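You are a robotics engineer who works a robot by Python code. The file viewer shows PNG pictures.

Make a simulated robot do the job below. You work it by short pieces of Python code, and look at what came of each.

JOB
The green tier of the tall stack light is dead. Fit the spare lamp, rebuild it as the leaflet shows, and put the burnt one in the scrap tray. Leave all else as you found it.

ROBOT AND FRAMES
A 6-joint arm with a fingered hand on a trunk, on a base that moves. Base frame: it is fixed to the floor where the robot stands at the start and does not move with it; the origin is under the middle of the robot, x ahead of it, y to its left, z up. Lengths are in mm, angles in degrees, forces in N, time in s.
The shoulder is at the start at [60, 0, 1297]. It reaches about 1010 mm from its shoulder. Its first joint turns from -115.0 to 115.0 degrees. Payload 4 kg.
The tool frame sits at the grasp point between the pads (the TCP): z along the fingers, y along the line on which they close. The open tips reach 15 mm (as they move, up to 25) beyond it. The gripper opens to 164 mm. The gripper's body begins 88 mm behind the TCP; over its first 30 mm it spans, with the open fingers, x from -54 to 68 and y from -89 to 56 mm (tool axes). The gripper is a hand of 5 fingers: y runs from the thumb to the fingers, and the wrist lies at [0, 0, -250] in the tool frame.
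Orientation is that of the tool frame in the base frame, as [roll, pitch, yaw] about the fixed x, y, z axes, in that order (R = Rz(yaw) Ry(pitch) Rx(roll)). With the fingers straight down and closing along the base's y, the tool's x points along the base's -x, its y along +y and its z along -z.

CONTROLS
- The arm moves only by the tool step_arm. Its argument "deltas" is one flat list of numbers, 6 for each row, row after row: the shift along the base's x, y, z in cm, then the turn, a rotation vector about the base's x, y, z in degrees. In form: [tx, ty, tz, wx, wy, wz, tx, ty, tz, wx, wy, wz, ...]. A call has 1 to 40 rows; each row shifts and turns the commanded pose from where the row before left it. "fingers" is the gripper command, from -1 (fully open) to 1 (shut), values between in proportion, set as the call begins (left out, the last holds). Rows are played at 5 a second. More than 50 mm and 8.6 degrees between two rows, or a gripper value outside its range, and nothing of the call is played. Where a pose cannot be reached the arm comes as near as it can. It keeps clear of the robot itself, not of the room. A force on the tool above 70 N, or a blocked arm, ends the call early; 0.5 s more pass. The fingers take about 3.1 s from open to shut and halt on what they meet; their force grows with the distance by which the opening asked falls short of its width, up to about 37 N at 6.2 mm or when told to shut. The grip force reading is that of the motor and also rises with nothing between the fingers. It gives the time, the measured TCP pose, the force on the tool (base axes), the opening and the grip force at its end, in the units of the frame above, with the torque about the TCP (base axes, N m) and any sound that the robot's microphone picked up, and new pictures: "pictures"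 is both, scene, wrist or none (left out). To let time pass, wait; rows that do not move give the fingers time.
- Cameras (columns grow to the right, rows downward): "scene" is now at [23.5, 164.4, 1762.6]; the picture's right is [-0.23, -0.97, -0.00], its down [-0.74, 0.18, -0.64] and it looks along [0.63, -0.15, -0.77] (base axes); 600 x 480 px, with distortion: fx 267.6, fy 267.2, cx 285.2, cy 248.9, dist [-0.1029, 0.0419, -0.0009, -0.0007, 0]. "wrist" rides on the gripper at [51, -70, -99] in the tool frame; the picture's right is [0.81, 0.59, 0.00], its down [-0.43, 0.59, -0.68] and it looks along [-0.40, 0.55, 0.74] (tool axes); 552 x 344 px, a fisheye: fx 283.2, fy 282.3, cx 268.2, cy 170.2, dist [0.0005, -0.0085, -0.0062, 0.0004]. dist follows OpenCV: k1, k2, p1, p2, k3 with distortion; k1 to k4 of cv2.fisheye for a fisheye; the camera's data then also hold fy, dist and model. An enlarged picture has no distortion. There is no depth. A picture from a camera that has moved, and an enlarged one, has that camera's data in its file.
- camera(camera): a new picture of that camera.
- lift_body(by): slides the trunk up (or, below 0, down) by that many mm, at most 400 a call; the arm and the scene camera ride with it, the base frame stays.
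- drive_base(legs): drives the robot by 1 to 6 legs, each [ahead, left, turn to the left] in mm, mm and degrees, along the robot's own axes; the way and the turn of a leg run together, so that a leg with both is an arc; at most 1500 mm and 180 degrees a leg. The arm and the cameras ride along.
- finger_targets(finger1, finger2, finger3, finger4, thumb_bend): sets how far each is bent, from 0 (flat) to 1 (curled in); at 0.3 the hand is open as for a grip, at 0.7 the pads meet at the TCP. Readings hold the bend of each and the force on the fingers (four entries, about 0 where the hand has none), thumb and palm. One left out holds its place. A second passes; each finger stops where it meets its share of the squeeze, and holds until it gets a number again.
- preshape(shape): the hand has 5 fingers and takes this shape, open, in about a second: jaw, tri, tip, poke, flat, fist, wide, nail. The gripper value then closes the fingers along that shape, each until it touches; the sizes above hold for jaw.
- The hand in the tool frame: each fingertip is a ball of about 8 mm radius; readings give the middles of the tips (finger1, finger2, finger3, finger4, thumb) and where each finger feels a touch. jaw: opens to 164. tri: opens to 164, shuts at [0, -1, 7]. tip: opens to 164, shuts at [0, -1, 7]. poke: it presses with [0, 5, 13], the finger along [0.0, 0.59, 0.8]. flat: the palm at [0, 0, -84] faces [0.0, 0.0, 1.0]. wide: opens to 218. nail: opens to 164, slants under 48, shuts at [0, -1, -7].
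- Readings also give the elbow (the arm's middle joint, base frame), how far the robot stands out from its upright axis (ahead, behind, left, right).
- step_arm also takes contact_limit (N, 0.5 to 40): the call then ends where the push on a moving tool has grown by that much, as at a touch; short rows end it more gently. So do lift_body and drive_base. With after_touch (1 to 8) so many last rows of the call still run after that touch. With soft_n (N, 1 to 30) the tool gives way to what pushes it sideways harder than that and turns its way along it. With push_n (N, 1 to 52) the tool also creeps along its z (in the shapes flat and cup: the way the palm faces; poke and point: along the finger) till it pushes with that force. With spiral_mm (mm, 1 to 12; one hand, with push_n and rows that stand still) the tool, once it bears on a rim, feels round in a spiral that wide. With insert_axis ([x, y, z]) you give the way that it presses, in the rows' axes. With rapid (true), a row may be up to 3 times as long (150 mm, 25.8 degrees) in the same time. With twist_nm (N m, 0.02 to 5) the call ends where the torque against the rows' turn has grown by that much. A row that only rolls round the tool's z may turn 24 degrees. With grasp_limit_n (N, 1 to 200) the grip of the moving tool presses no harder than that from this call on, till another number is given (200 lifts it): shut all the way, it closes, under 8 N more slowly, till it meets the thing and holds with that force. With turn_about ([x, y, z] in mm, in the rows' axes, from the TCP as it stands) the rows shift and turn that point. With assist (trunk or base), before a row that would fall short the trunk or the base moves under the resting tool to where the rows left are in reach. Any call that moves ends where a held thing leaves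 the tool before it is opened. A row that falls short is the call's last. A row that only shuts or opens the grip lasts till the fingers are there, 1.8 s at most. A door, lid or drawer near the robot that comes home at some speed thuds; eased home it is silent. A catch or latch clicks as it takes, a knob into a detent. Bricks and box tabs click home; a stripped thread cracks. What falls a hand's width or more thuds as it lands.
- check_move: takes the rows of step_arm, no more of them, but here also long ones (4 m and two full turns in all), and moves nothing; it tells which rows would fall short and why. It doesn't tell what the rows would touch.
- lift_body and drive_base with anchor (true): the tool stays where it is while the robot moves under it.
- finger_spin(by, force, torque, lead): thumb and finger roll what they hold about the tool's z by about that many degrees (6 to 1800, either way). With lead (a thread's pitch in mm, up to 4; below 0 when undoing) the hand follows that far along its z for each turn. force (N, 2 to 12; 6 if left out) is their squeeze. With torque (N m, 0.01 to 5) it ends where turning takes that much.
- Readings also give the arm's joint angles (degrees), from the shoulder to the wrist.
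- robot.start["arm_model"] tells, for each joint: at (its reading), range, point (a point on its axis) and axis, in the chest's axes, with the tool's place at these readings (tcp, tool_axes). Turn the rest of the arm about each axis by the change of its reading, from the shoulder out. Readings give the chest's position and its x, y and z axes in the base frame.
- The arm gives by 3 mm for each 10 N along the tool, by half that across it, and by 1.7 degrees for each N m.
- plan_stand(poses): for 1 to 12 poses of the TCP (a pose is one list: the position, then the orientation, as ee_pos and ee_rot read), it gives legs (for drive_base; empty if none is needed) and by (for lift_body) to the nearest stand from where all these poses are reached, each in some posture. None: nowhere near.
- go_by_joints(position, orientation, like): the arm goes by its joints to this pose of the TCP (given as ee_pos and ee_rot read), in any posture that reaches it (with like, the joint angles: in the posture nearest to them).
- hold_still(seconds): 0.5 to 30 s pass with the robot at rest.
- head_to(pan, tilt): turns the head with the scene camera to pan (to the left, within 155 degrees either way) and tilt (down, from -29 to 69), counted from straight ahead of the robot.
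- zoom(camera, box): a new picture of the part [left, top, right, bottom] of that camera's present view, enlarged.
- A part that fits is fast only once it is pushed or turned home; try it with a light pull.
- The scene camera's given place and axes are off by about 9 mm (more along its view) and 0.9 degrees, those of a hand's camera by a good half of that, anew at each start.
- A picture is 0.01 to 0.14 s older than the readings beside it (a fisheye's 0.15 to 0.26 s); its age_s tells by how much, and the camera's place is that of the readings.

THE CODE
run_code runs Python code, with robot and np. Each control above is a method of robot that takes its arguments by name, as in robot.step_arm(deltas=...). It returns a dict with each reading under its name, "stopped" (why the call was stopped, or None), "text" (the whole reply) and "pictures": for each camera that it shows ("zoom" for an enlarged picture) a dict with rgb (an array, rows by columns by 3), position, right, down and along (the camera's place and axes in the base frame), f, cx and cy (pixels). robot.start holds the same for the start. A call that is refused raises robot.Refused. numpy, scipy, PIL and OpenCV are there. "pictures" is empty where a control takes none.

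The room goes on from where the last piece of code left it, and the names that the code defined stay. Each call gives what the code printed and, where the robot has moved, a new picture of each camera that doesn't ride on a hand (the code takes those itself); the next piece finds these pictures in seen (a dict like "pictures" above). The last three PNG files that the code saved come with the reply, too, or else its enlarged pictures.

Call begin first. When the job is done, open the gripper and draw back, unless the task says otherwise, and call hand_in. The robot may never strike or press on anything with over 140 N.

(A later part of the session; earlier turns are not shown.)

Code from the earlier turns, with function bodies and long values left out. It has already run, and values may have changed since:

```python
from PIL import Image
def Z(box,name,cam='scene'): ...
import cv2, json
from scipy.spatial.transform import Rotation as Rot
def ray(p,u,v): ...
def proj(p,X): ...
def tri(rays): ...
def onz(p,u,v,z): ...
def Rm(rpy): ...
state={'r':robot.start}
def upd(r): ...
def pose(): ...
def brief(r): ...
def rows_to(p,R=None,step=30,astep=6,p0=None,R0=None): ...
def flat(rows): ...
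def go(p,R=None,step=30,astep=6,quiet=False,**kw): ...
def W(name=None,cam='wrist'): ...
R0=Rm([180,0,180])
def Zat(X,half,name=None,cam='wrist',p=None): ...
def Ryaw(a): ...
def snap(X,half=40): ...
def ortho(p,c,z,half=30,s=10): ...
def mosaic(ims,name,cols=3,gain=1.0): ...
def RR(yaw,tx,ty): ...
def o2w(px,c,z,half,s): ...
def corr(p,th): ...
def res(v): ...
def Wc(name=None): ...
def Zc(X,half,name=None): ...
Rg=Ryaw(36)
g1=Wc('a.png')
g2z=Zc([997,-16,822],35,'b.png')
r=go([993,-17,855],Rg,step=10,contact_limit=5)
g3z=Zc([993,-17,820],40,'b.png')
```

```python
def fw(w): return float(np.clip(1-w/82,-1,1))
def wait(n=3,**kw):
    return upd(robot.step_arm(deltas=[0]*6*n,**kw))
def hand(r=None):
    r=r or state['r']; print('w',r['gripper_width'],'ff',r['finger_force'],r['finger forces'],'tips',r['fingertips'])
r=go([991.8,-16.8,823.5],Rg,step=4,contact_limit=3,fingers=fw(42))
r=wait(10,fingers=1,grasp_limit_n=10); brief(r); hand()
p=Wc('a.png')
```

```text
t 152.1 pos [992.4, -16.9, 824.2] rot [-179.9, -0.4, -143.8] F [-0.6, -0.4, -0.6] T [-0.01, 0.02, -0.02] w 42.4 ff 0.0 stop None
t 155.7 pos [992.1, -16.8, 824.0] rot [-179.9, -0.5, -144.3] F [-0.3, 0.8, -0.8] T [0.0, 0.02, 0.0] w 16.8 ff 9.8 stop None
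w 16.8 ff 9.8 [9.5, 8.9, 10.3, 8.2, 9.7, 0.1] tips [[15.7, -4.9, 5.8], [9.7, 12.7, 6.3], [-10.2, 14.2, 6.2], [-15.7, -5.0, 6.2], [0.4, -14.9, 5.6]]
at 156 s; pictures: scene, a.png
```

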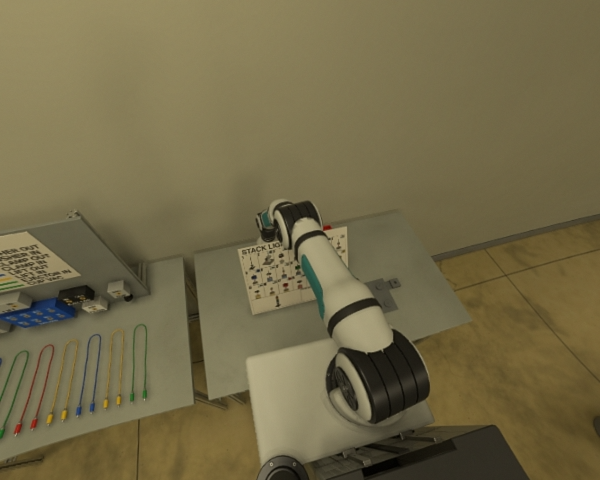

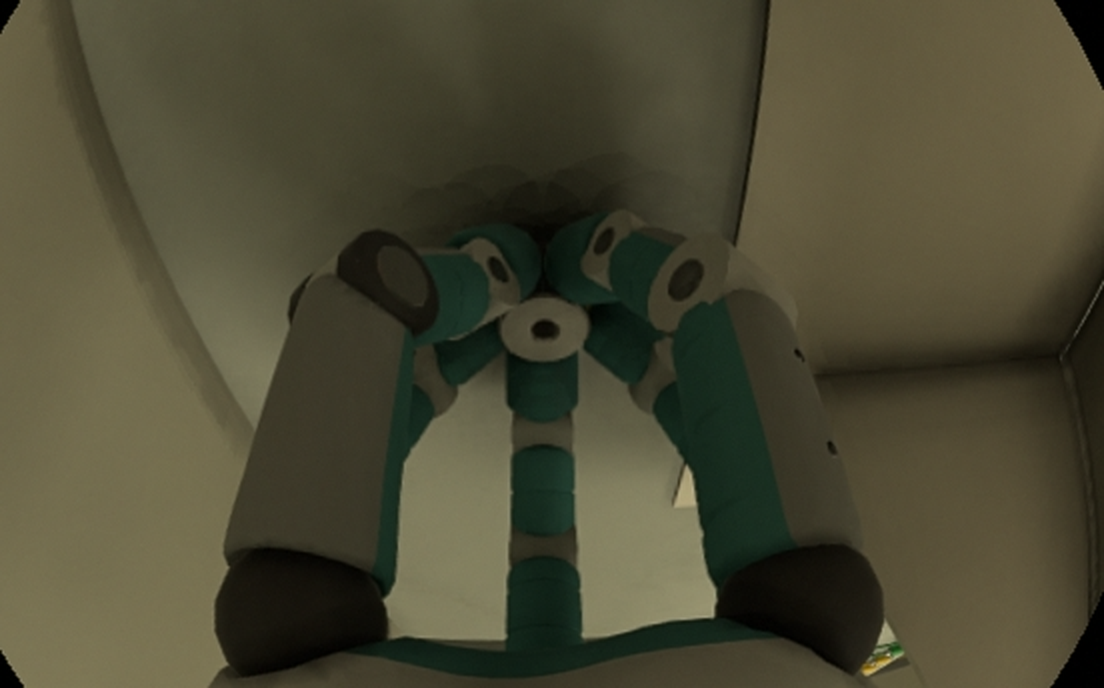

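```python
h0=Zc(pose()[0],30)
r=go([992,-16.8,845],Rg,step=4); hand()
h1=Zc(pose()[0],30)
mosaic([h0['rgb'],h1['rgb']],'a.png',2,1.8)
print(r['text'])
```

```text
t 157.2 pos [991.1, -18.7, 845.0] rot [179.8, -0.1, -143.8] F [0.0, 0.2, 0.3] T [-0.01, 0.01, -0.03] w 16.8 ff 9.7 stop None
w 16.8 ff 9.7 [9.0, 9.0, 10.4, 8.1, 9.9, 0.0] tips [[15.7, -4.9, 5.8], [9.7, 12.7, 6.3], [-10.2, 14.2, 6.2], [-15.7, -5.0, 6.2], [0.4, -14.9, 5.6]]
time: 157.2
ee_pos: [991.1, -18.7, 845.0]
ee_rot: [179.8, -0.1, -143.8]
wrist_force: [0.0, 0.2, 0.3]
torque: [-0.01, 0.01, -0.03]
gripper_width: 16.8
finger_force: 9.7
shape: jaw
bend: [0.66, 0.66, 0.66, 0.66, 0.66]
finger forces: [9.0, 9.0, 10.4, 8.1, 9.9, 0.0]
fingertips: [[15.7, -4.9, 5.8], [9.7, 12.7, 6.3], [-10.2, 14.2, 6.2], [-15.7, -5.0, 6.2], [0.4, -14.9, 5.6]]
touch: [[10.1, -4.3, 6.6], [5.9, 10.0, 5.8], [-7.2, 8.7, 7.2], [-11.4, -1.6, 5.9], [1.4, -9.9, 5.6]]
joint angles: [-6.8, 84.7, 0.0, 56.9, 0.2, 38.5, -119.6]
elbow: [709.3, -51.7, 1388.3]
joints allow a turn about the tool's z of: [290.0, -50.0]
trunk travel left (down, up): [-923.0, 67.0]
robot x, y, heading: [295.1, -94.5, 0.0]
stands out: [755.0, 338.0, 308.0, 308.0]
chest position: [300.0, -92.8, 1395.2]
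chest axes: [[1.0, -0.0001, -0.0023], [0.0001, 1.0, -0.0011], [0.0023, 0.0011, 1.0]]
head pan, tilt: [-13.0, 55.0]
at 157 s; pictures: scene, a.png
```

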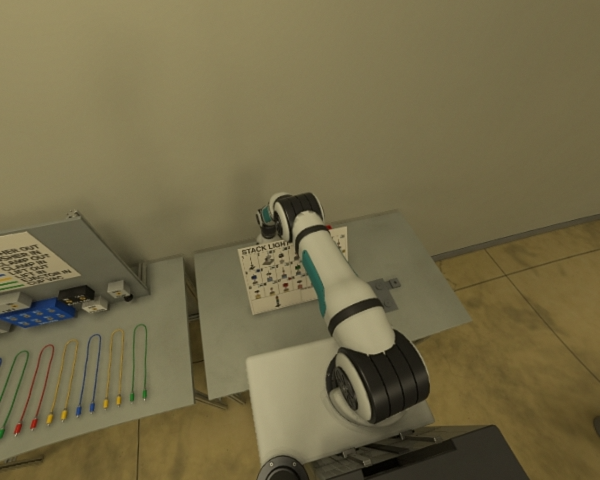

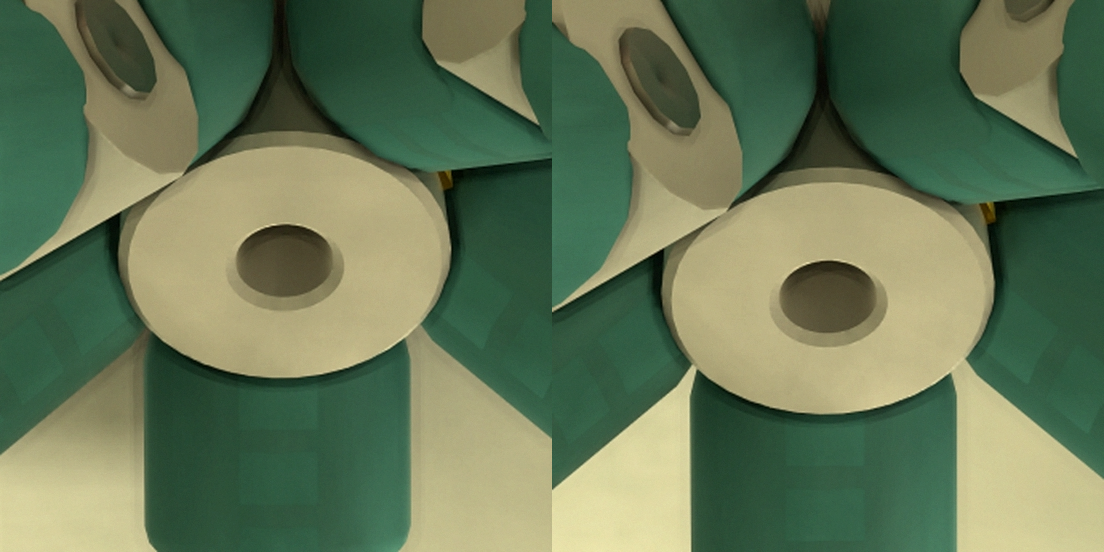

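```python
r=go([1005,-17,900],Rg,step=10)
r=go([1005,-17,1130],Rg,step=20)
r=go([900,-100,1230],Rg,step=25)
r=go([760,-200,1230],R0,step=25); hand(); print(r['joint angles'])
r=upd(robot.drive_base(legs=[[-195,0,0],[0,-355,0]])); print(r['text'])
```

```text
t 158.9 pos [1006.3, -15.3, 901.1] rot [-179.8, 0.1, -143.9] F [0.8, 0.2, 0.0] T [-0.01, 0.01, -0.02] w 16.9 ff 9.7 stop None
t 161.8 pos [1005.3, -15.4, 1130.4] rot [179.8, -0.2, -144.4] F [-0.4, 0.0, 0.3] T [0.04, 0.02, -0.02] w 16.9 ff 9.8 stop None
t 163.6 pos [898.6, -100.5, 1228.5] rot [180.0, 0.2, -144.1] F [1.0, -0.2, -0.7] T [0.01, 0.02, 0.0] w 16.9 ff 9.5 stop None
t 165.4 pos [759.2, -201.9, 1231.4] rot [-179.9, 0.1, -179.8] F [0.3, -0.3, -0.2] T [0.01, 0.0, 0.0] w 17.0 ff 9.7 stop None
w 17.0 ff 9.7 [9.0, 8.6, 10.9, 8.1, 9.0, 0.1] tips [[15.7, -4.9, 5.8], [9.0, 14.8, 6.0], [-10.2, 14.2, 6.2], [-15.7, -5.0, 6.2], [0.4, -14.9, 5.6]]
[15.0, 10.0, 0.0, 124.4, 0.1, 45.5, -105.3]
time: 169.3
ee_pos: [565.8, -555.0, 1230.3]
ee_rot: [-179.8, 0.2, -179.6]
wrist_force: [0.3, 0.2, 0.0]
torque: [0.01, -0.01, -0.03]
gripper_width: 16.8
finger_force: 10.0
shape: jaw
bend: [0.66, 0.66, 0.66, 0.66, 0.66]
finger forces: [8.5, 8.6, 11.2, 8.1, 9.1, 0.0]
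fingertips: [[15.7, -4.9, 5.8], [9.0, 14.8, 6.0], [-10.2, 14.2, 6.2], [-15.7, -5.0, 6.2], [0.5, -14.5, 7.0]]
touch: [[8.9, -4.2, 6.2], [5.8, 11.3, 6.2], [-6.9, 9.4, 7.1], [-11.7, -2.7, 6.3], [0.5, -9.9, 7.6]]
joint angles: [14.8, 9.9, 0.0, 124.6, -0.2, 45.3, -105.1]
elbow: [259.8, -474.5, 1736.7]
trunk travel left (down, up): [-924.0, 66.0]
robot x, y, heading: [101.6, -447.0, -0.1]
stands out: [524.0, 332.0, 308.0, 308.0]
chest position: [105.4, -448.1, 1395.5]
chest axes: [[1.0, 0.0001, -0.001], [-0.0001, 1.0, -0.0002], [0.001, 0.0002, 1.0]]
head pan, tilt: [-13.0, 55.0]
at 169 s; pictures: scene
```

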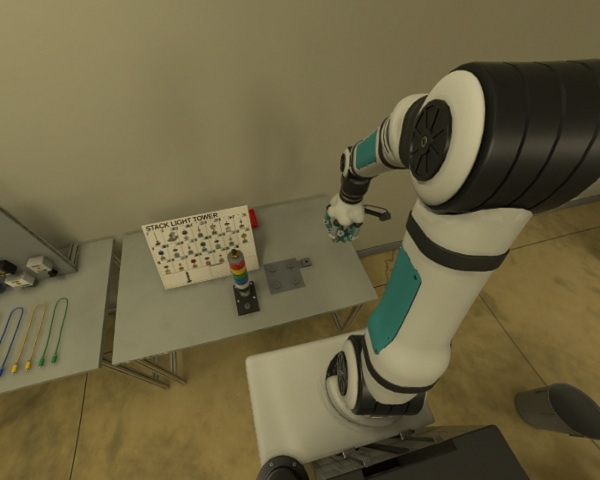

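```python
r=upd(robot.lift_body(by=-50)); r=upd(robot.hold_still(seconds=0.6))
CMD={'p':pose()[0].copy(),'R':pose()[1]}
RES=[]
def mv(p=None,R=None,step=30,astep=6,quiet=False,tail=0,**kw):
    p=CMD['p'].copy() if p is None else np.array(p,float); R=CMD['R'] if R is None else R
    rows=rows_to(p,R,step,astep,p0=CMD['p'],R0=CMD['R'])+[[0]*6]*tail
    p_start=CMD['p'].copy()
    for i in range(0,len(rows),40):
        r=upd(robot.step_arm(deltas=flat(rows[i:i+40]),**kw))
        if r['stopped'] or 'out of reach' in r['text']: break
    if r['stopped'] or 'out of reach' in r['text']:
        d=p-p_start; L=np.linalg.norm(d)
        if L>0:
            d/=L; CMD['p']=p_start+d*np.clip((np.array(r['ee_pos'])-p_start)@d,0,L)
        print('!!',r['stopped'],[l for l in r['text'].split('\n') if 'out of reach' in l])
    else:
        CMD['p']=p; CMD['R']=R
        RES.append(np.r_[np.array(r['ee_pos'])-p,(Rm(r['ee_rot'])*R.inv()).as_rotvec(degrees=True)])
    for l in r['text'].split('\n'):
        if 'sound' in l or 'heard' in l: print('SOUND',l)
    if not quiet: print('cmd',CMD['p'],end=' '); brief(r)
    return r
for q in [[690,-715,1000],[690,-715,950],[690,-715,900],[690,-715,870],[690,-715,850],[690,-715,835]]:
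    mv(q,R0,tail=2,quiet=True)
print(np.array(RES), np.mean(RES,0))
p=Wc('a.png')
```

```text
[[-0.7  1.8  0.  -0.1  0.2 -0.2]
 [ 0.7  1.9 -0.3 -0.1  0.2 -0.2]
 [ 0.9  0.5 -2.3 -0.1  0.2 -0.2]
 [-0.7  2.1 -1.6 -0.1  0.2 -0.2]
 [ 0.7  2.5 -1.3 -0.1  0.2 -0.2]
 [ 1.2  3.  -0.3 -0.1  0.2 -0.2]] [ 0.35  1.97 -0.97 -0.1   0.2  -0.2 ]
at 178 s; pictures: scene, a.png
```

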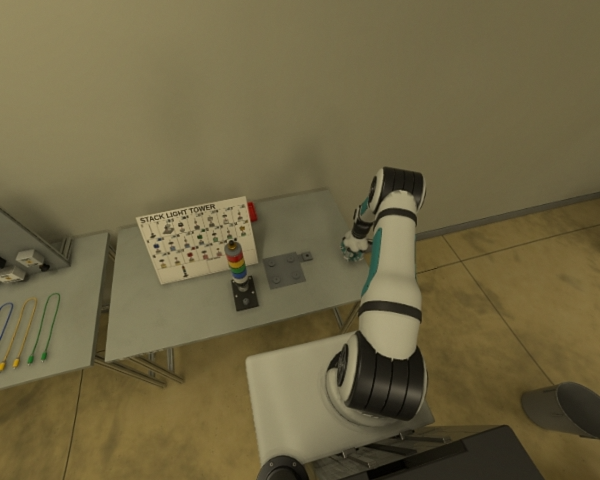

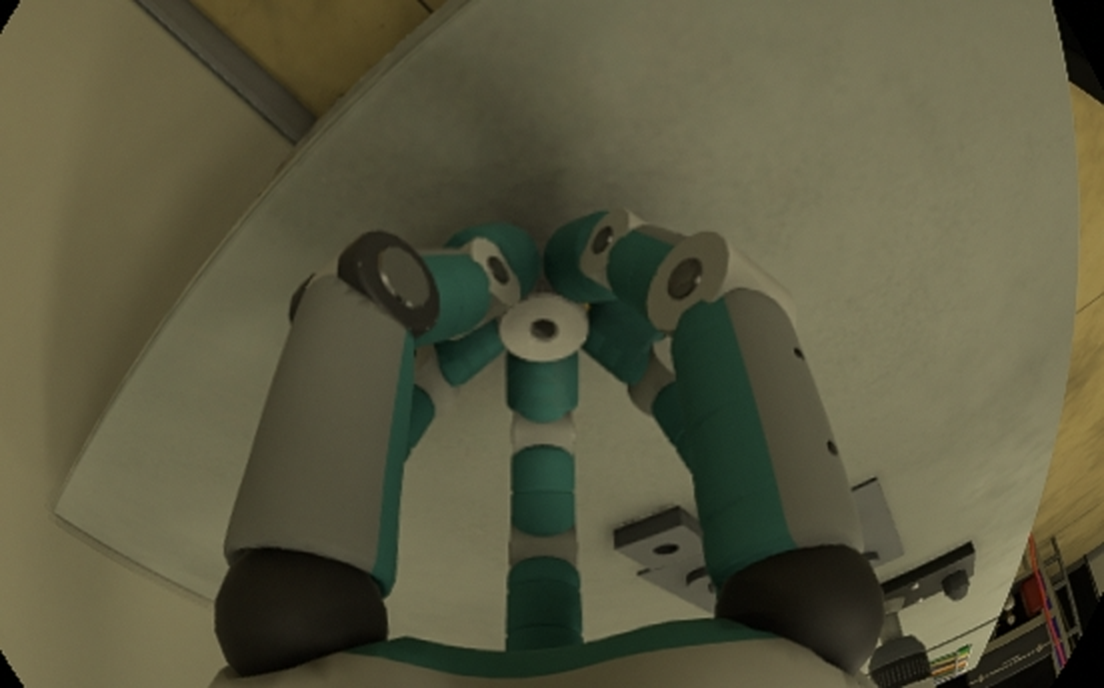

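```python
def resync(n=None):
    m=np.mean(RES if n is None else RES[-n:],0); print('resync',m,len(RES))
    CMD['p']=CMD['p']+m[:3]; CMD['R']=Rot.from_rotvec(m[3:],degrees=True)*CMD['R']; RES.clear()
resync()
# camera in tool frame
pr=W(); c,R=pose()
print(R.inv().apply(pr['position']-c), R.inv().apply(np.array([pr['right'],pr['down'],pr['along']])).round(4).tolist())
CT_p=R.inv().apply(pr['position']-c); CT_A=R.inv().apply(np.array([pr['right'],pr['down'],pr['along']]))
mv([690,-700,832],R0,tail=1)
mv([690,-700,820],step=1,contact_limit=2.0)
```

```text
resync [ 0.35  1.97 -0.97 -0.1   0.2  -0.2 ] 6
[ 52.59 -71.75 -98.09] [[0.8094, 0.5873, -0.002], [-0.4324, 0.5934, -0.6789], [-0.3976, 0.5504, 0.7343]]
cmd [ 690. -700.  832.] t 179.1 pos [688.3, -700.8, 831.9] rot [-179.9, -0.2, 179.8] F [0.5, 1.2, 0.5] T [-0.02, 0.01, -0.01] w 16.4 ff 9.7 stop None
!! stopped in row 11: the force on the tool changed by as much as was asked; the commanded pose now lies on the row's line, as far along as the tool got []
cmd [ 690.  -700.   822.4] t 181.9 pos [690.7, -699.8, 822.4] rot [-179.9, -0.2, 179.8] F [-0.5, -0.3, 0.7] T [0.01, 0.0, 0.02] w 16.5 ff 9.9 stop stopped in row 11: the force on the tool changed by as much as was asked; the commanded pose now lies on the row's line, as far along as the tool got
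at 182 s; pictures: scene
```

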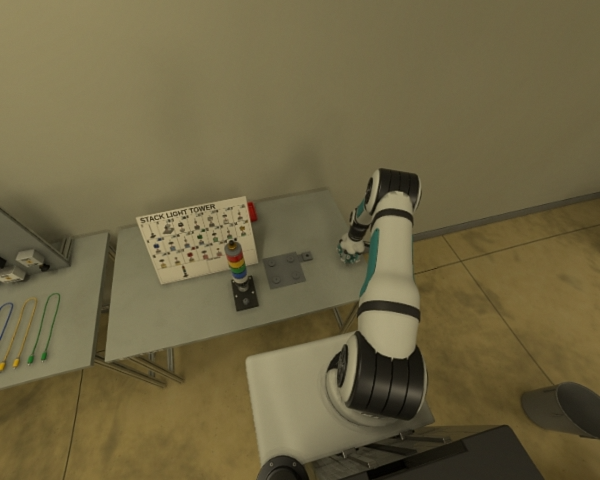

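```python
r=wait(6,fingers=fw(45)); hand()
NOM=np.array([51,-70,-99.])
def camtcp(p=None):
    p=p or W()
    A=np.array([p['right'],p['down'],p['along']]).T
    An=np.array([[0.8090,0.5878,0],[-0.4322,0.5949,-0.6777],[-0.3984,0.5483,0.7353]]).T
    U,_,Vt=np.linalg.svd(A@An.T); R=Rot.from_matrix(U@Vt)
    return np.array(p['position'])-R.apply(NOM),R
for q in [[690,-700,840],[690,-700,860],[690,-700,880],[690,-650,900],[690,-600,900],[690,-550,900],[700,-500,900],[700,-500,1000],[700,-500,1100],[700,-500,1170]]:
    r=mv(q,R0,tail=2,quiet=True); c,R=camtcp()
    print(q,'ee',RES[-1],'cam',c-CMD['p'],(R*R0.inv()).as_rotvec(degrees=True))
    if q[2]==860: s1=Zc([690,-700,825],40,'a.png')
```

```text
w 44.0 ff 0.1 [0.0, 0.0, 0.0, 0.0, 0.0, 0.0] tips [[29.0, -9.1, 7.2], [17.4, 24.8, 7.2], [-18.1, 25.6, 7.3], [-28.6, -8.5, 5.8], [0.6, -29.3, 7.0]]
[690, -700, 840] ee [-0.6 -1.9  0.9 -0.1  0.1 -0.2] cam [-0.4  -1.77 -0.54] [-0.09  0.15 -0.14]
[690, -700, 860] ee [-0.6 -0.4  2.1 -0.1  0.2 -0.2] cam [ 0.32 -0.77  1.52] [-0.08  0.21 -0.15]
[690, -700, 880] ee [ 0.1 -1.7  0.9 -0.1  0.2 -0.2] cam [-0.98 -1.06 -0.08] [-0.09  0.19 -0.12]
[690, -650, 900] ee [-0.3 -1.1  0.  -0.2 -0.2  0.3] cam [ 1.47 -0.14  0.61] [-0.02 -0.16  0.33]
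[690, -600, 900] ee [ 0.2  2.   1.4 -0.2 -0.2  0.3] cam [0.7  0.72 1.01] [-0.15 -0.1   0.31]
[690, -550, 900] ee [-1.   0.1  1.  -0.2 -0.2  0.3] cam [-0.59  1.28 -0.37] [-0.1  -0.17  0.39]
[700, -500, 900] ee [ 0.3  0.1  0.3 -0.2 -0.2  0.3] cam [-1.79  0.71  0.73] [-0.09 -0.28  0.3 ]
[700, -500, 1000] ee [-1.1 -0.2  1.2 -0.2 -0.2  0.3] cam [-1.22  1.24  0.3 ] [-0.19 -0.14  0.3 ]
[700, -500, 1100] ee [-0.4 -0.7  0.8 -0.2 -0.2  0.3] cam [0.83 0.06 1.54] [-0.19 -0.19  0.33]
[700, -500, 1170] ee [ 0.2 -1.1  0.5 -0.2 -0.2  0.3] cam [-0.15 -0.76  0.32] [-0.07 -0.13  0.3 ]
at 195 s; pictures: scene, a.png
```

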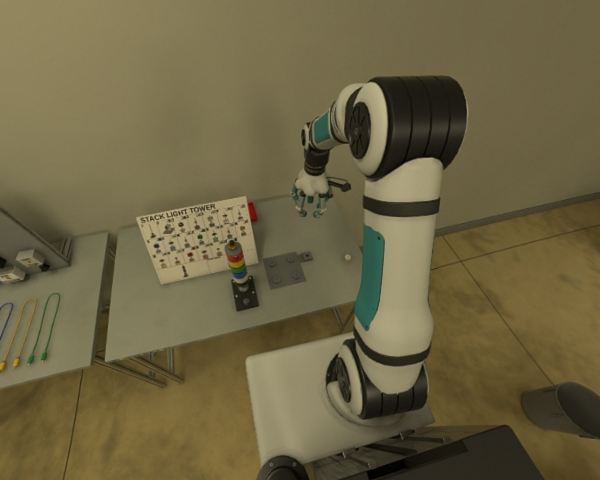

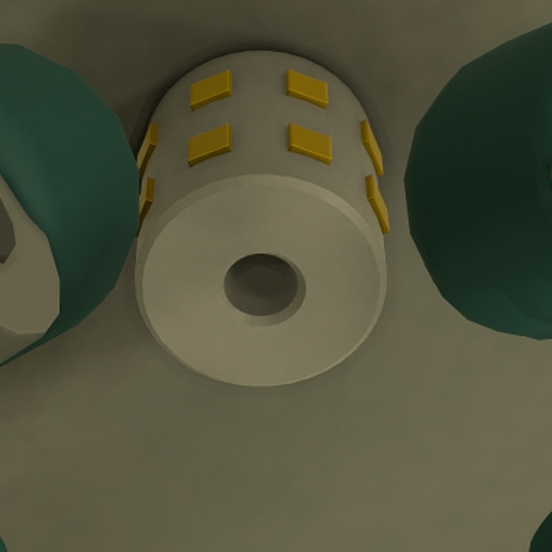

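```python
T=np.array([651,-228.])
mv([651,-228,1150],R0,fingers=fw(100),tail=2)
tv=[]
for yaw in [0,-90,-180,-90,0]:
    mv([651,-228,1150],Ryaw(yaw),astep=8,tail=2,quiet=True); tv.append(Zc([651,-228,1100],50))
mosaic([t['rgb'] for t in tv[:3]],'a.png',3,1.6)
mosaic([ortho(t,T,1100,35,7) for t in tv],'b.png',3,1.6)
```

```text
cmd [ 651. -228. 1150.] t 197.4 pos [651.5, -229.0, 1149.9] rot [-179.8, 0.2, -179.7] F [0.3, 0.0, 0.7] T [0.0, -0.02, 0.01] w 99.3 ff 0.0 stop None
at 210 s; pictures: scene, a.png, b.png
```

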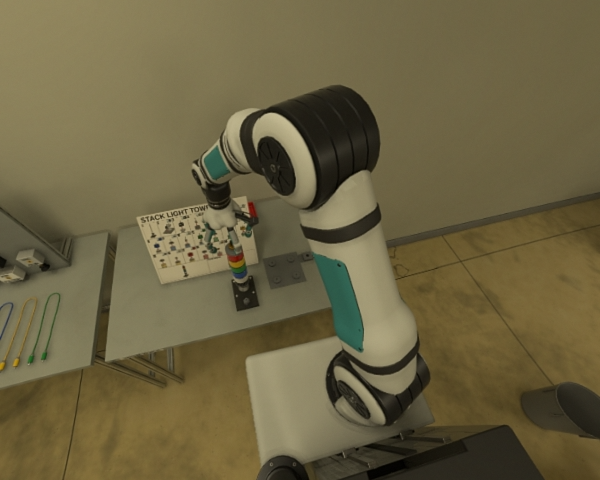

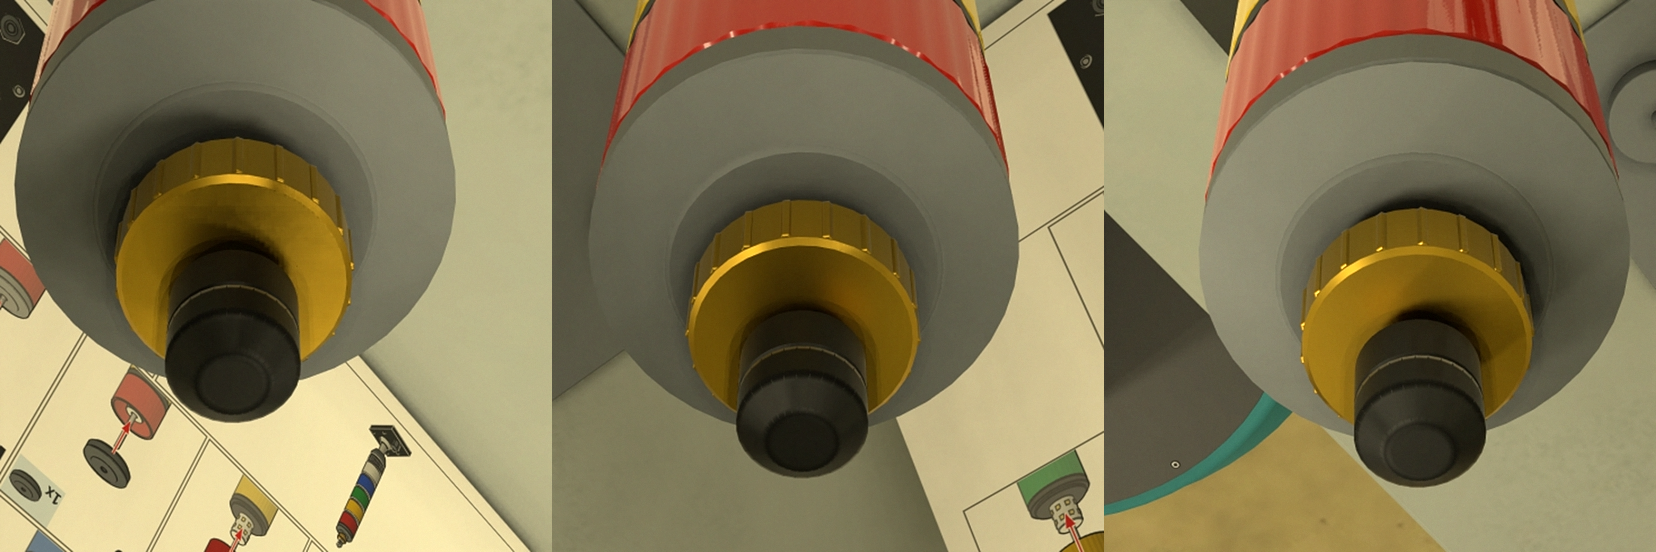

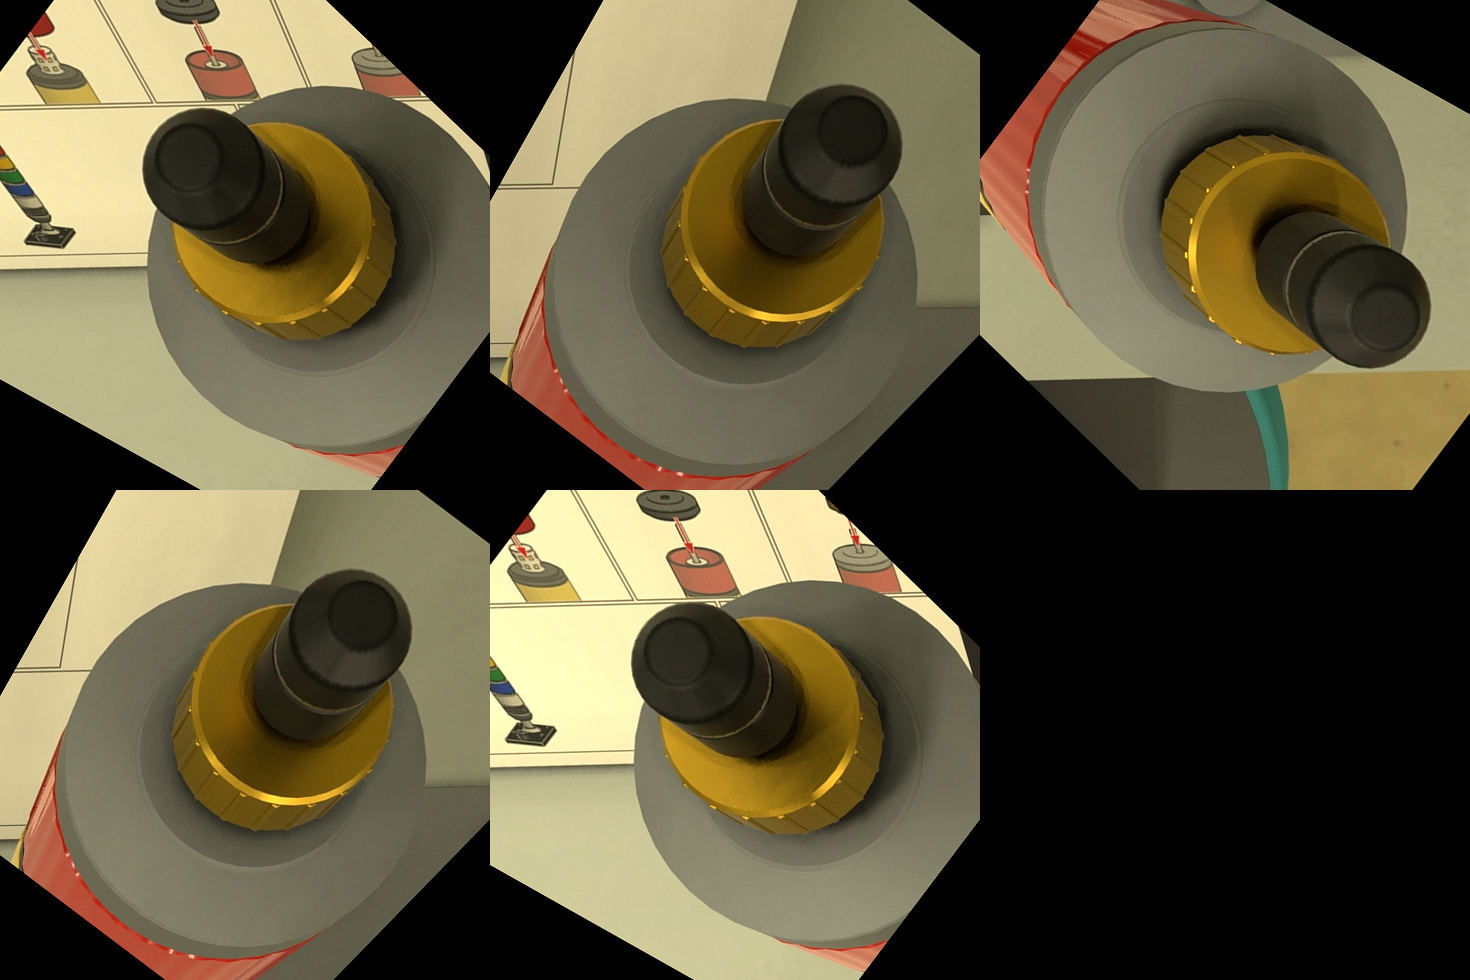

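```python
def trio(views,pts,c,z,half,s):
    rays=[]
    for v,q in zip(views,pts):
        X=o2w(q,c,z,half,s); o=np.array(v['position']); d=X-o; rays.append((o,d/np.linalg.norm(d)))
    X,e=tri(rays); return X,np.array(e)
print('cap top',trio(tv,[(188,158),(852,130),(1385,315),(362,615),(678,652)],T,1100,35,7))
print('cap shoulder',trio(tv,[(202,169),(841,145),(1371,307),(350,630),(691,663)],T,1100,35,7))
print('nut top',trio(tv,[(270,217),(779,215),(1292,257),(288,703),(760,712)],T,1100,35,7))
print('lid rim',trio(tv,[(327,264),(735,281),(1226,209),(246,764),(813,758)],T,1100,35,7))
# side view
Rs=Rot.from_rotvec(np.array([0.809,-0.588,0])*42,degrees=True)*R0
print(Rs.apply([-0.3984,0.5483,0.7353]), Rs.apply(NOM))
```

```text
cap top (array([ 652.25, -233.54, 1125.35]), array([0.42, 0.56, 1.01, 0.93, 0.55]))
cap shoulder (array([ 652.13, -233.57, 1122.49]), array([0.52, 0.59, 1.13, 1.05, 0.53]))
nut top (array([ 652.5 , -233.38, 1105.1 ]), array([0.84, 1.02, 1.67, 1.25, 0.61]))
lid rim (array([ 652.33, -233.63, 1086.85]), array([0.63, 0.84, 1.05, 0.82, 0.2 ]))
[ 0.59  0.81 -0.09] [ -76.87 -105.59   15.61]
at 210 s; pictures: none, as the robot has not moved
```

```python
T=np.array([652.3,-233.5])
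mv([652,-400,1150],Ryaw(36),tail=1)
SIDE=[652,-400,1020]
mv(SIDE,Ryaw(36),tail=2)
side0=Wc('a.png')
def vplane(p,T,z0,z1,half=35,s=6):
    d=np.array([T[0],T[1],0])-np.array([p['position'][0],p['position'][1],0]); d/=np.linalg.norm(d)
    e=np.array([d[1],-d[0],0]); g=(np.arange(int(2*half*s))+.5)/s-half; zz=z1-(np.arange(int((z1-z0)*s))+.5)/s
    P=np.array([T[0],T[1],0])[None,None]+g[None,:,None]*e+zz[:,None,None]*np.array([0,0,1.])
    uv=proj(p,P.reshape(-1,3)).astype(np.float32).reshape(len(zz),len(g),2)
    return cv2.remap(p['rgb'],uv[...,0],uv[...,1],cv2.INTER_CUBIC)
sd1=Zc([T[0],T[1]-25,1020],70,'b.png')
sd2=Zc([T[0],T[1]-25,930],70,'c.png')
```

```text
cmd [ 652. -400. 1150.] t 211.9 pos [650.2, -399.6, 1150.6] rot [179.9, -0.1, -143.7] F [-0.7, -0.5, 0.5] T [0.0, -0.03, -0.01] w 99.3 ff 0.1 stop None
cmd [ 652. -400. 1020.] t 213.4 pos [651.9, -399.3, 1021.0] rot [179.9, -0.1, -143.8] F [0.0, -0.1, -0.5] T [-0.02, 0.01, 0.0] w 99.3 ff 0.0 stop None
at 213 s; pictures: scene, a.png, b.png, c.png
```

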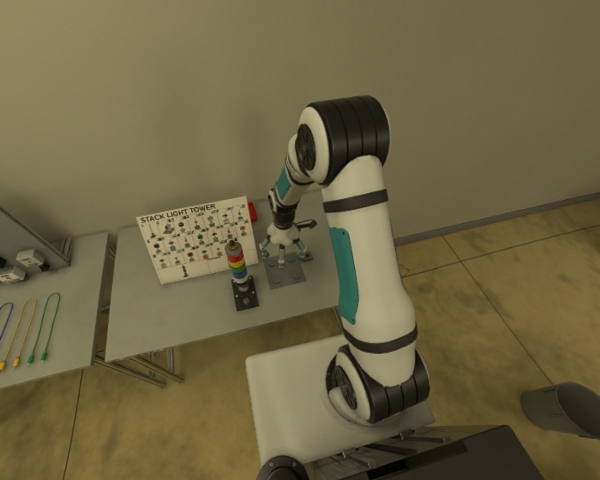

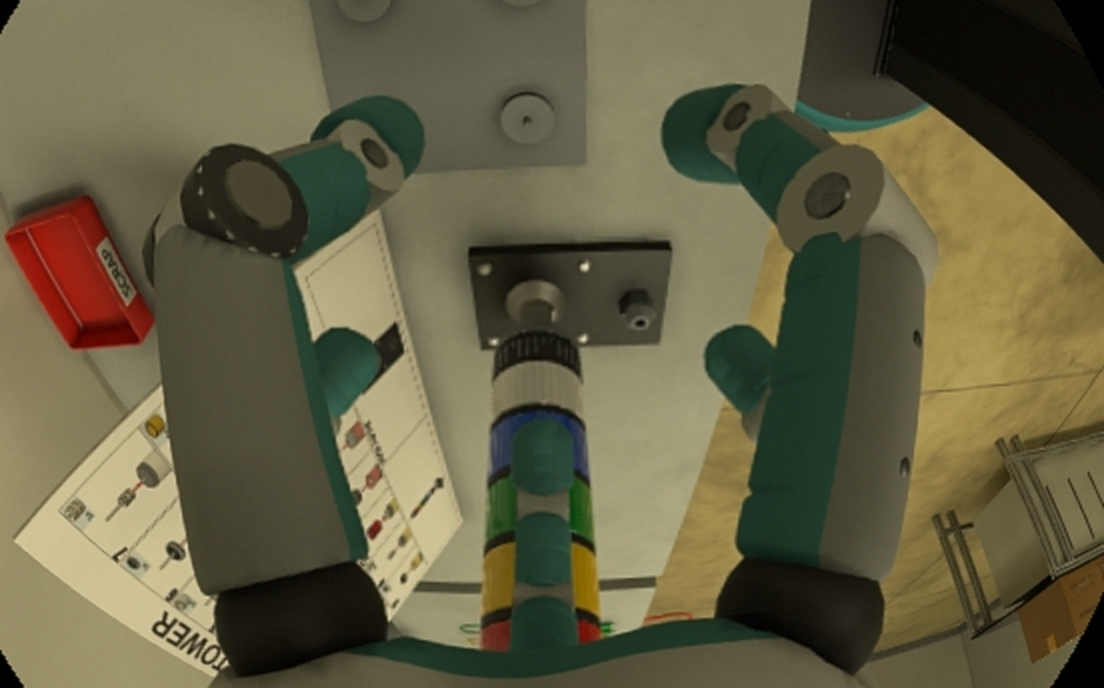

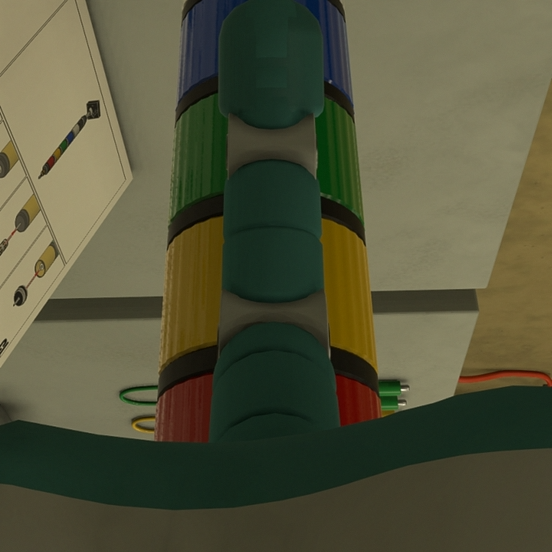

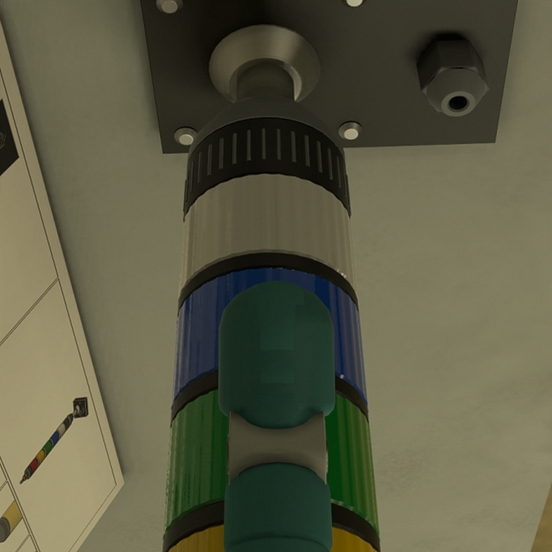

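```python
SIDE=[715,-400,1085]
mv(SIDE,Ryaw(36),tail=2,fingers=-1); wait(5)
side0=Wc('a.png')
def unwrap(p,T,z0,z1,rad=25,s=6,ang=60):
    d=np.array([p['position'][0]-T[0],p['position'][1]-T[1]]); a0=np.arctan2(d[1],d[0])
    a=a0+np.radians(np.linspace(-ang,ang,int(s*rad*np.radians(2*ang)))); zz=z1-(np.arange(int((z1-z0)*s))+.5)/s
    P=np.stack([T[0]+rad*np.cos(a)[None]+0*zz[:,None],T[1]+rad*np.sin(a)[None]+0*zz[:,None],zz[:,None]+0*a[None]],-1)
    uv=proj(p,P.reshape(-1,3)).astype(np.float32).reshape(len(zz),len(a),2)
    im=cv2.remap(p['rgb'],uv[...,0],uv[...,1],cv2.INTER_CUBIC); im=np.clip(im*1.6,0,255).astype(np.uint8)
    for z in range(int(z0//10*10+10),int(z1),10):
        y=int((z1-z)*s); cv2.line(im,(0,y),(25,y),(255,255,255),1); cv2.putText(im,str(z),(27,y+4),0,0.4,(255,255,255),1)
    return im
sd1=Zc([T[0],T[1]-15,1030],80,'b.png')
Image.fromarray(unwrap(sd1,T,930,1100)).save('c.png')
```

```text
cmd [ 715. -400. 1085.] t 214.9 pos [714.8, -400.7, 1084.1] rot [179.9, -0.1, -143.8] F [-0.5, 0.2, 0.6] T [-0.01, 0.0, 0.02] w 162.6 ff 0.1 stop None
at 216 s; pictures: scene, a.png, b.png, c.png
```

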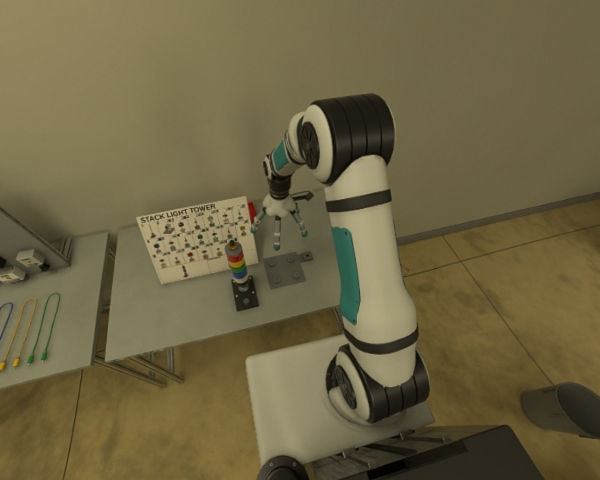

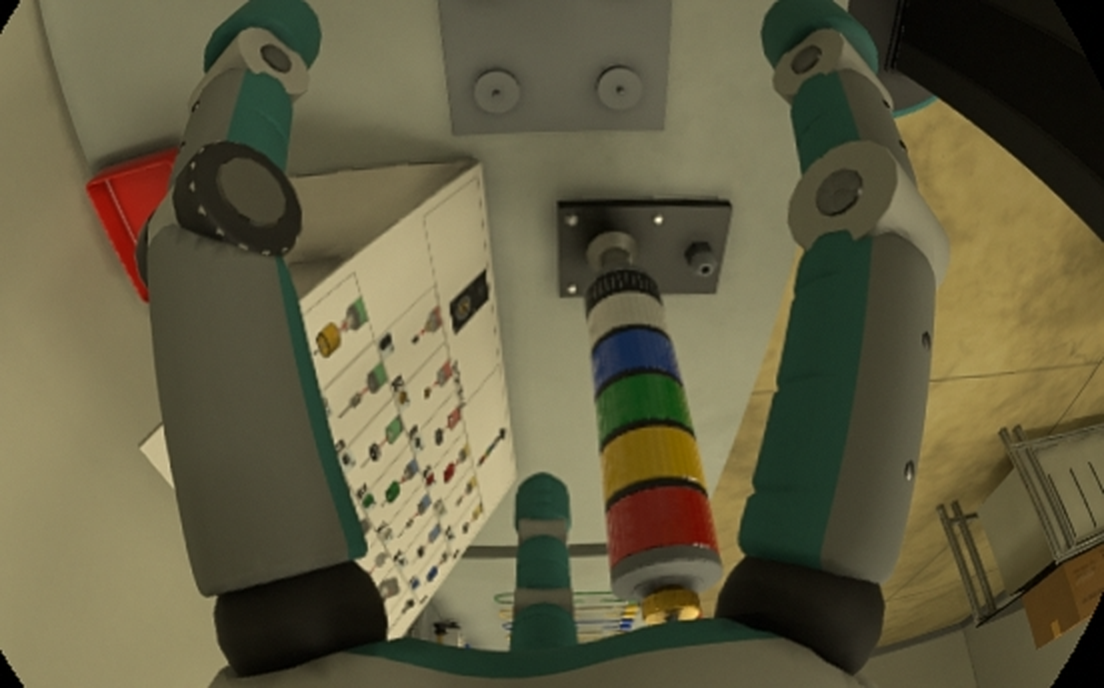

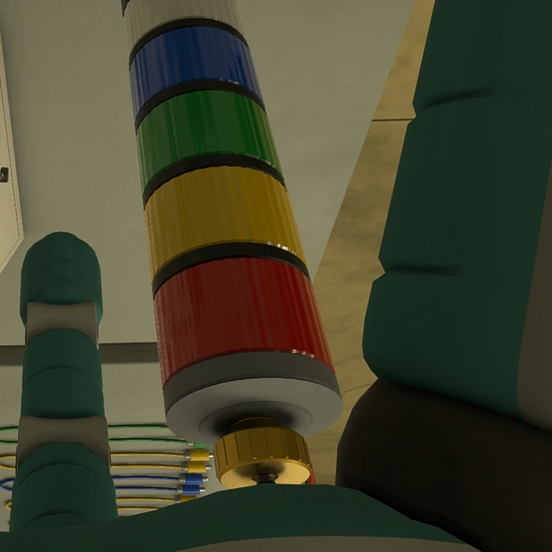

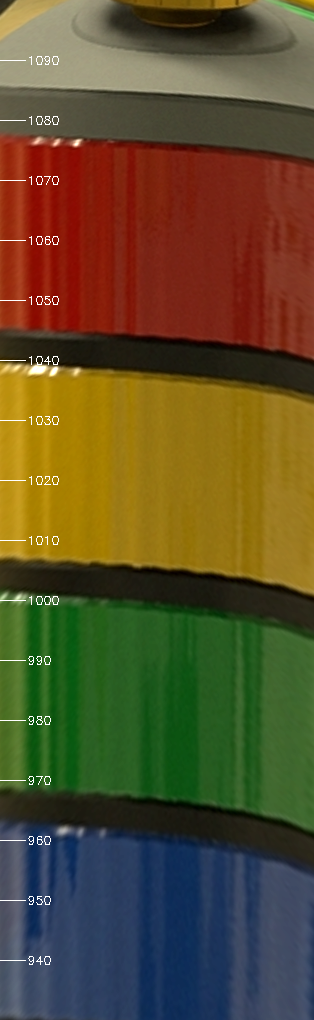

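```python
mv([700,-450,1000],R0,fingers=fw(100),tail=1)
pg0=[[657,-458],[742,-455],[740,-370],[655,-373]]
pv=[]
for q in pg0+[[743,-530]]:
    mv([q[0],q[1],860],R0,tail=2,quiet=True); pv.append(Zc([q[0],q[1],810],45))
mv([742,-455,860],R0,quiet=True)
mv([742,-455,860],Ryaw(-150),astep=8,tail=2,quiet=True); pv.append(Zc([742,-455,810],45))
mv([742,-455,860],R0,astep=8,tail=2)
cs=pg0+[[743,-530],[742,-455]]
mosaic([ortho(v,c,810,25,10) for v,c in zip(pv,cs)],'a.png',3,1.8)
```

```text
cmd [ 700. -450. 1000.] t 218.0 pos [700.2, -450.4, 1001.6] rot [180.0, 0.2, 180.0] F [-0.5, 0.5, -0.4] T [0.0, -0.01, 0.0] w 100.5 ff 0.1 stop None
cmd [ 742. -455.  860.] t 234.3 pos [741.0, -455.6, 860.0] rot [179.9, 0.0, -179.8] F [-0.1, -0.2, -0.1] T [0.04, -0.01, 0.01] w 100.3 ff 0.2 stop None
at 234 s; pictures: scene, a.png
```

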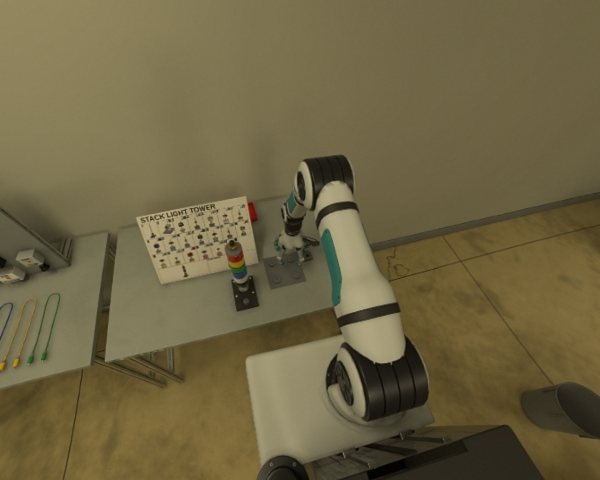

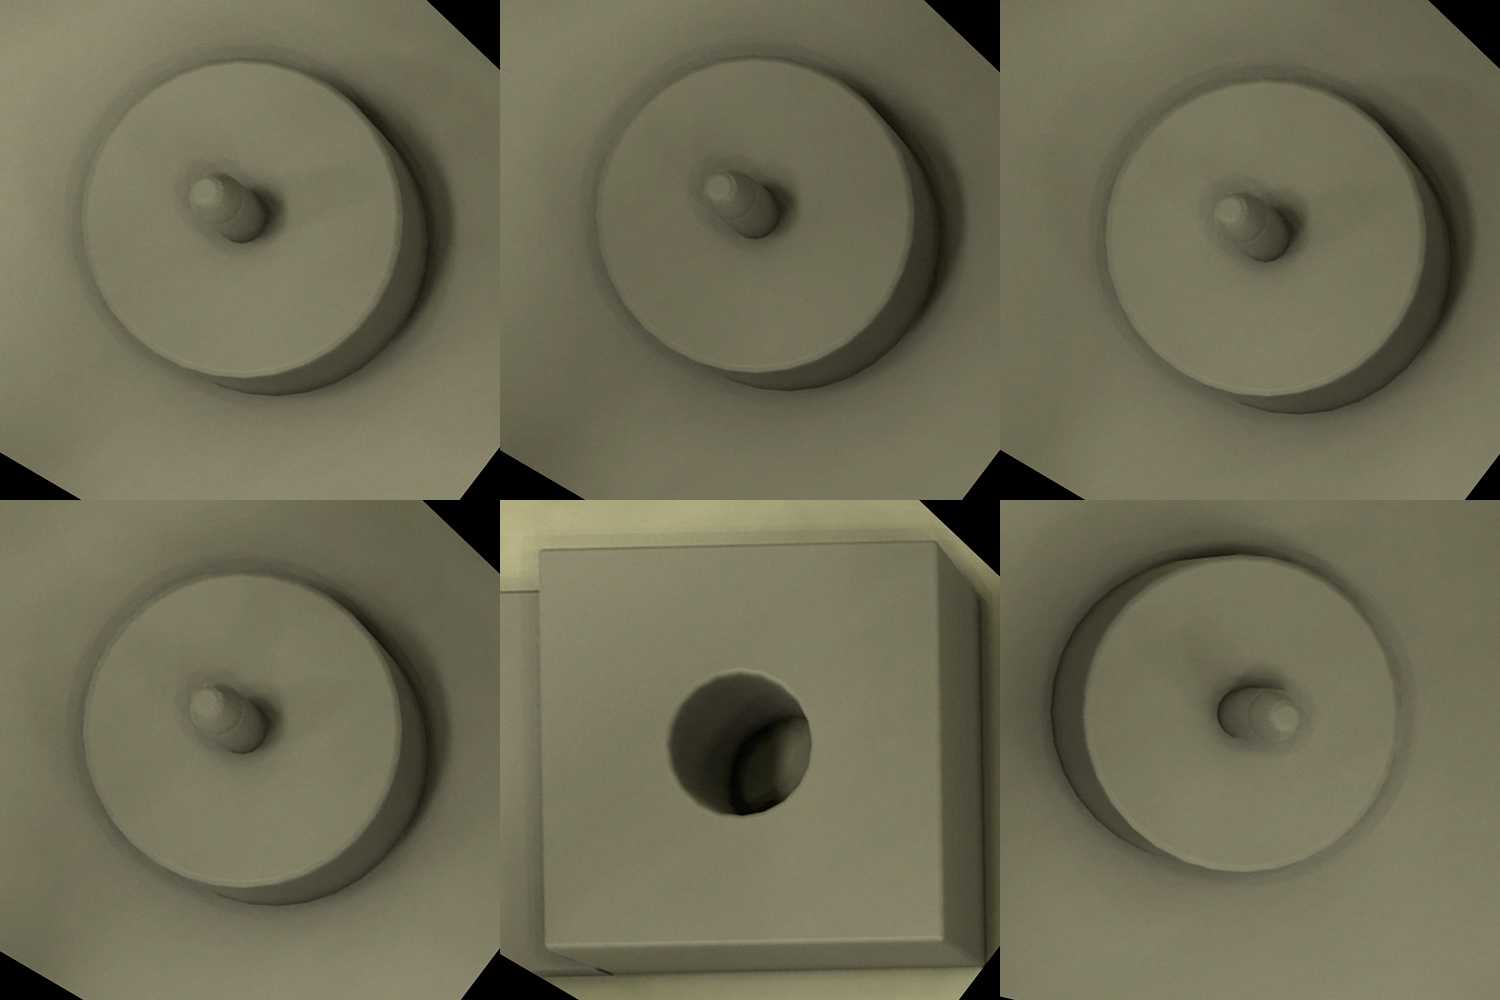

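```python
print('disc',trio([pv[1],pv[5]],[(755,214),(1241,713)],[742,-455],810,25,10))
print('pin',trio([pv[1],pv[5]],[(719,188),(1280,717)],[742,-455],810,25,10))
PEG=[]
for v,c,q in zip(pv,cs,[(242,218),(755,214),(1266,237),(243,730)]):
    X=o2w(q,c,810,25,10); PEG.append(X[:2]); print(X)
print('socket',o2w((740,742),[743,-530],810,25,10))
mv([700,-450,1000],R0,quiet=True); mv([680,-400,1170],R0,quiet=True)
r=upd(robot.preshape(shape='tip'))
mv([T[0],T[1],1160],R0,fingers=fw(36),tail=6); hand()
c1=Zc([T[0],T[1],1115],50,'a.png')
```

```text
disc (array([ 745.79, -454.94,  808.86]), array([0.21, 0.21]))
pin (array([ 745.71, -454.69,  815.5 ]), array([0.23, 0.23]))
[ 660.15 -457.25  810.  ]
[ 745.55 -455.55  810.  ]
[ 741.25 -371.65  810.  ]
[ 656.95 -372.35  810.  ]
socket [ 743.75 -529.05  810.  ]
cmd [ 652.3 -233.5 1160. ] t 241.2 pos [653.0, -234.3, 1159.8] rot [179.9, 0.0, -179.9] F [1.3, 0.4, 0.3] T [0.0, -0.05, -0.02] w 37.4 ff 0.0 stop None
w 37.4 ff 0.0 [0.0, 0.0, 0.0, 0.0, 0.0, 0.0] tips [[111.0, -35.7, -9.8], [14.9, 21.2, 7.5], [-15.4, 21.0, 7.0], [-111.9, -35.5, -10.0], [0.5, -27.9, 5.3]]
at 241 s; pictures: scene, a.png
```

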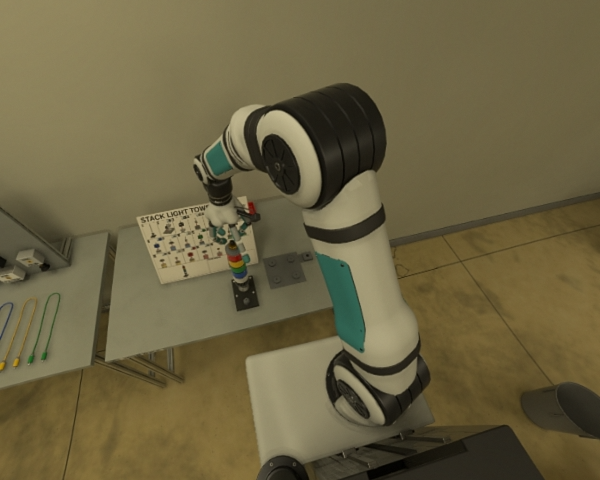

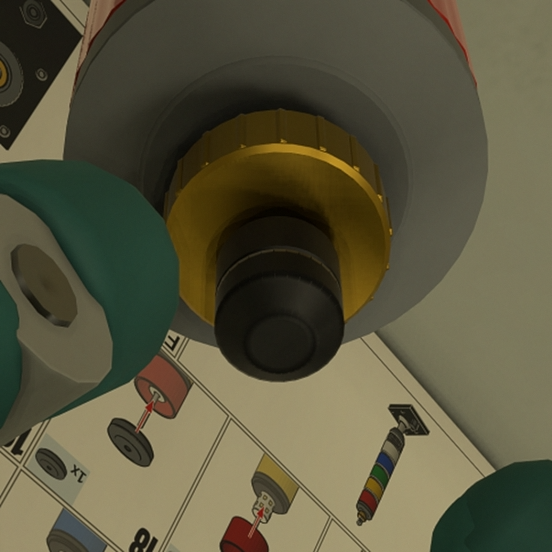

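```python
PEG=[np.array(q) for q in [(660.2,-457.2),(745.4,-454.9),(742.2,-370.5),(657.5,-372.2)]]
mv([T[0],T[1],1135],step=5)
mv([T[0],T[1],1123],step=2,contact_limit=3)
c2=Zc([T[0],T[1],1118],45)
r=wait(10,fingers=1,grasp_limit_n=12); brief(r); hand(); print(r.get('touch'))
c3=Zc([T[0],T[1],1118],45)
mosaic([c2['rgb'],c3['rgb']],'a.png',2,1.8)
```

```text
cmd [ 652.3 -233.5 1135. ] t 242.7 pos [652.2, -234.8, 1136.3] rot [179.9, 0.0, -179.9] F [-0.7, -0.2, 0.3] T [-0.02, -0.02, -0.01] w 36.9 ff 0.1 stop None
cmd [ 652.3 -233.5 1123. ] t 244.3 pos [653.9, -232.8, 1122.0] rot [179.9, 0.0, -179.9] F [0.7, -0.3, 0.0] T [-0.03, 0.01, -0.01] w 36.9 ff 0.0 stop None
t 247.6 pos [654.1, -231.9, 1122.6] rot [179.8, 0.1, -179.9] F [1.8, 1.4, -0.1] T [0.0, -0.01, -0.01] w 10.6 ff 12.1 stop None
w 10.6 ff 12.1 [0.0, 6.9, 7.1, 0.0, 8.8, 0.0] tips [[90.8, -29.4, 5.5], [8.8, 10.8, 6.5], [-6.5, 9.9, 6.6], [-89.1, -28.2, 5.1], [0.4, -13.2, 6.2]]
[None, [5.1, 6.3, 6.3], [-4.6, 5.9, 6.0], None, [1.4, -7.3, 6.0]]
at 248 s; pictures: scene, a.png
```

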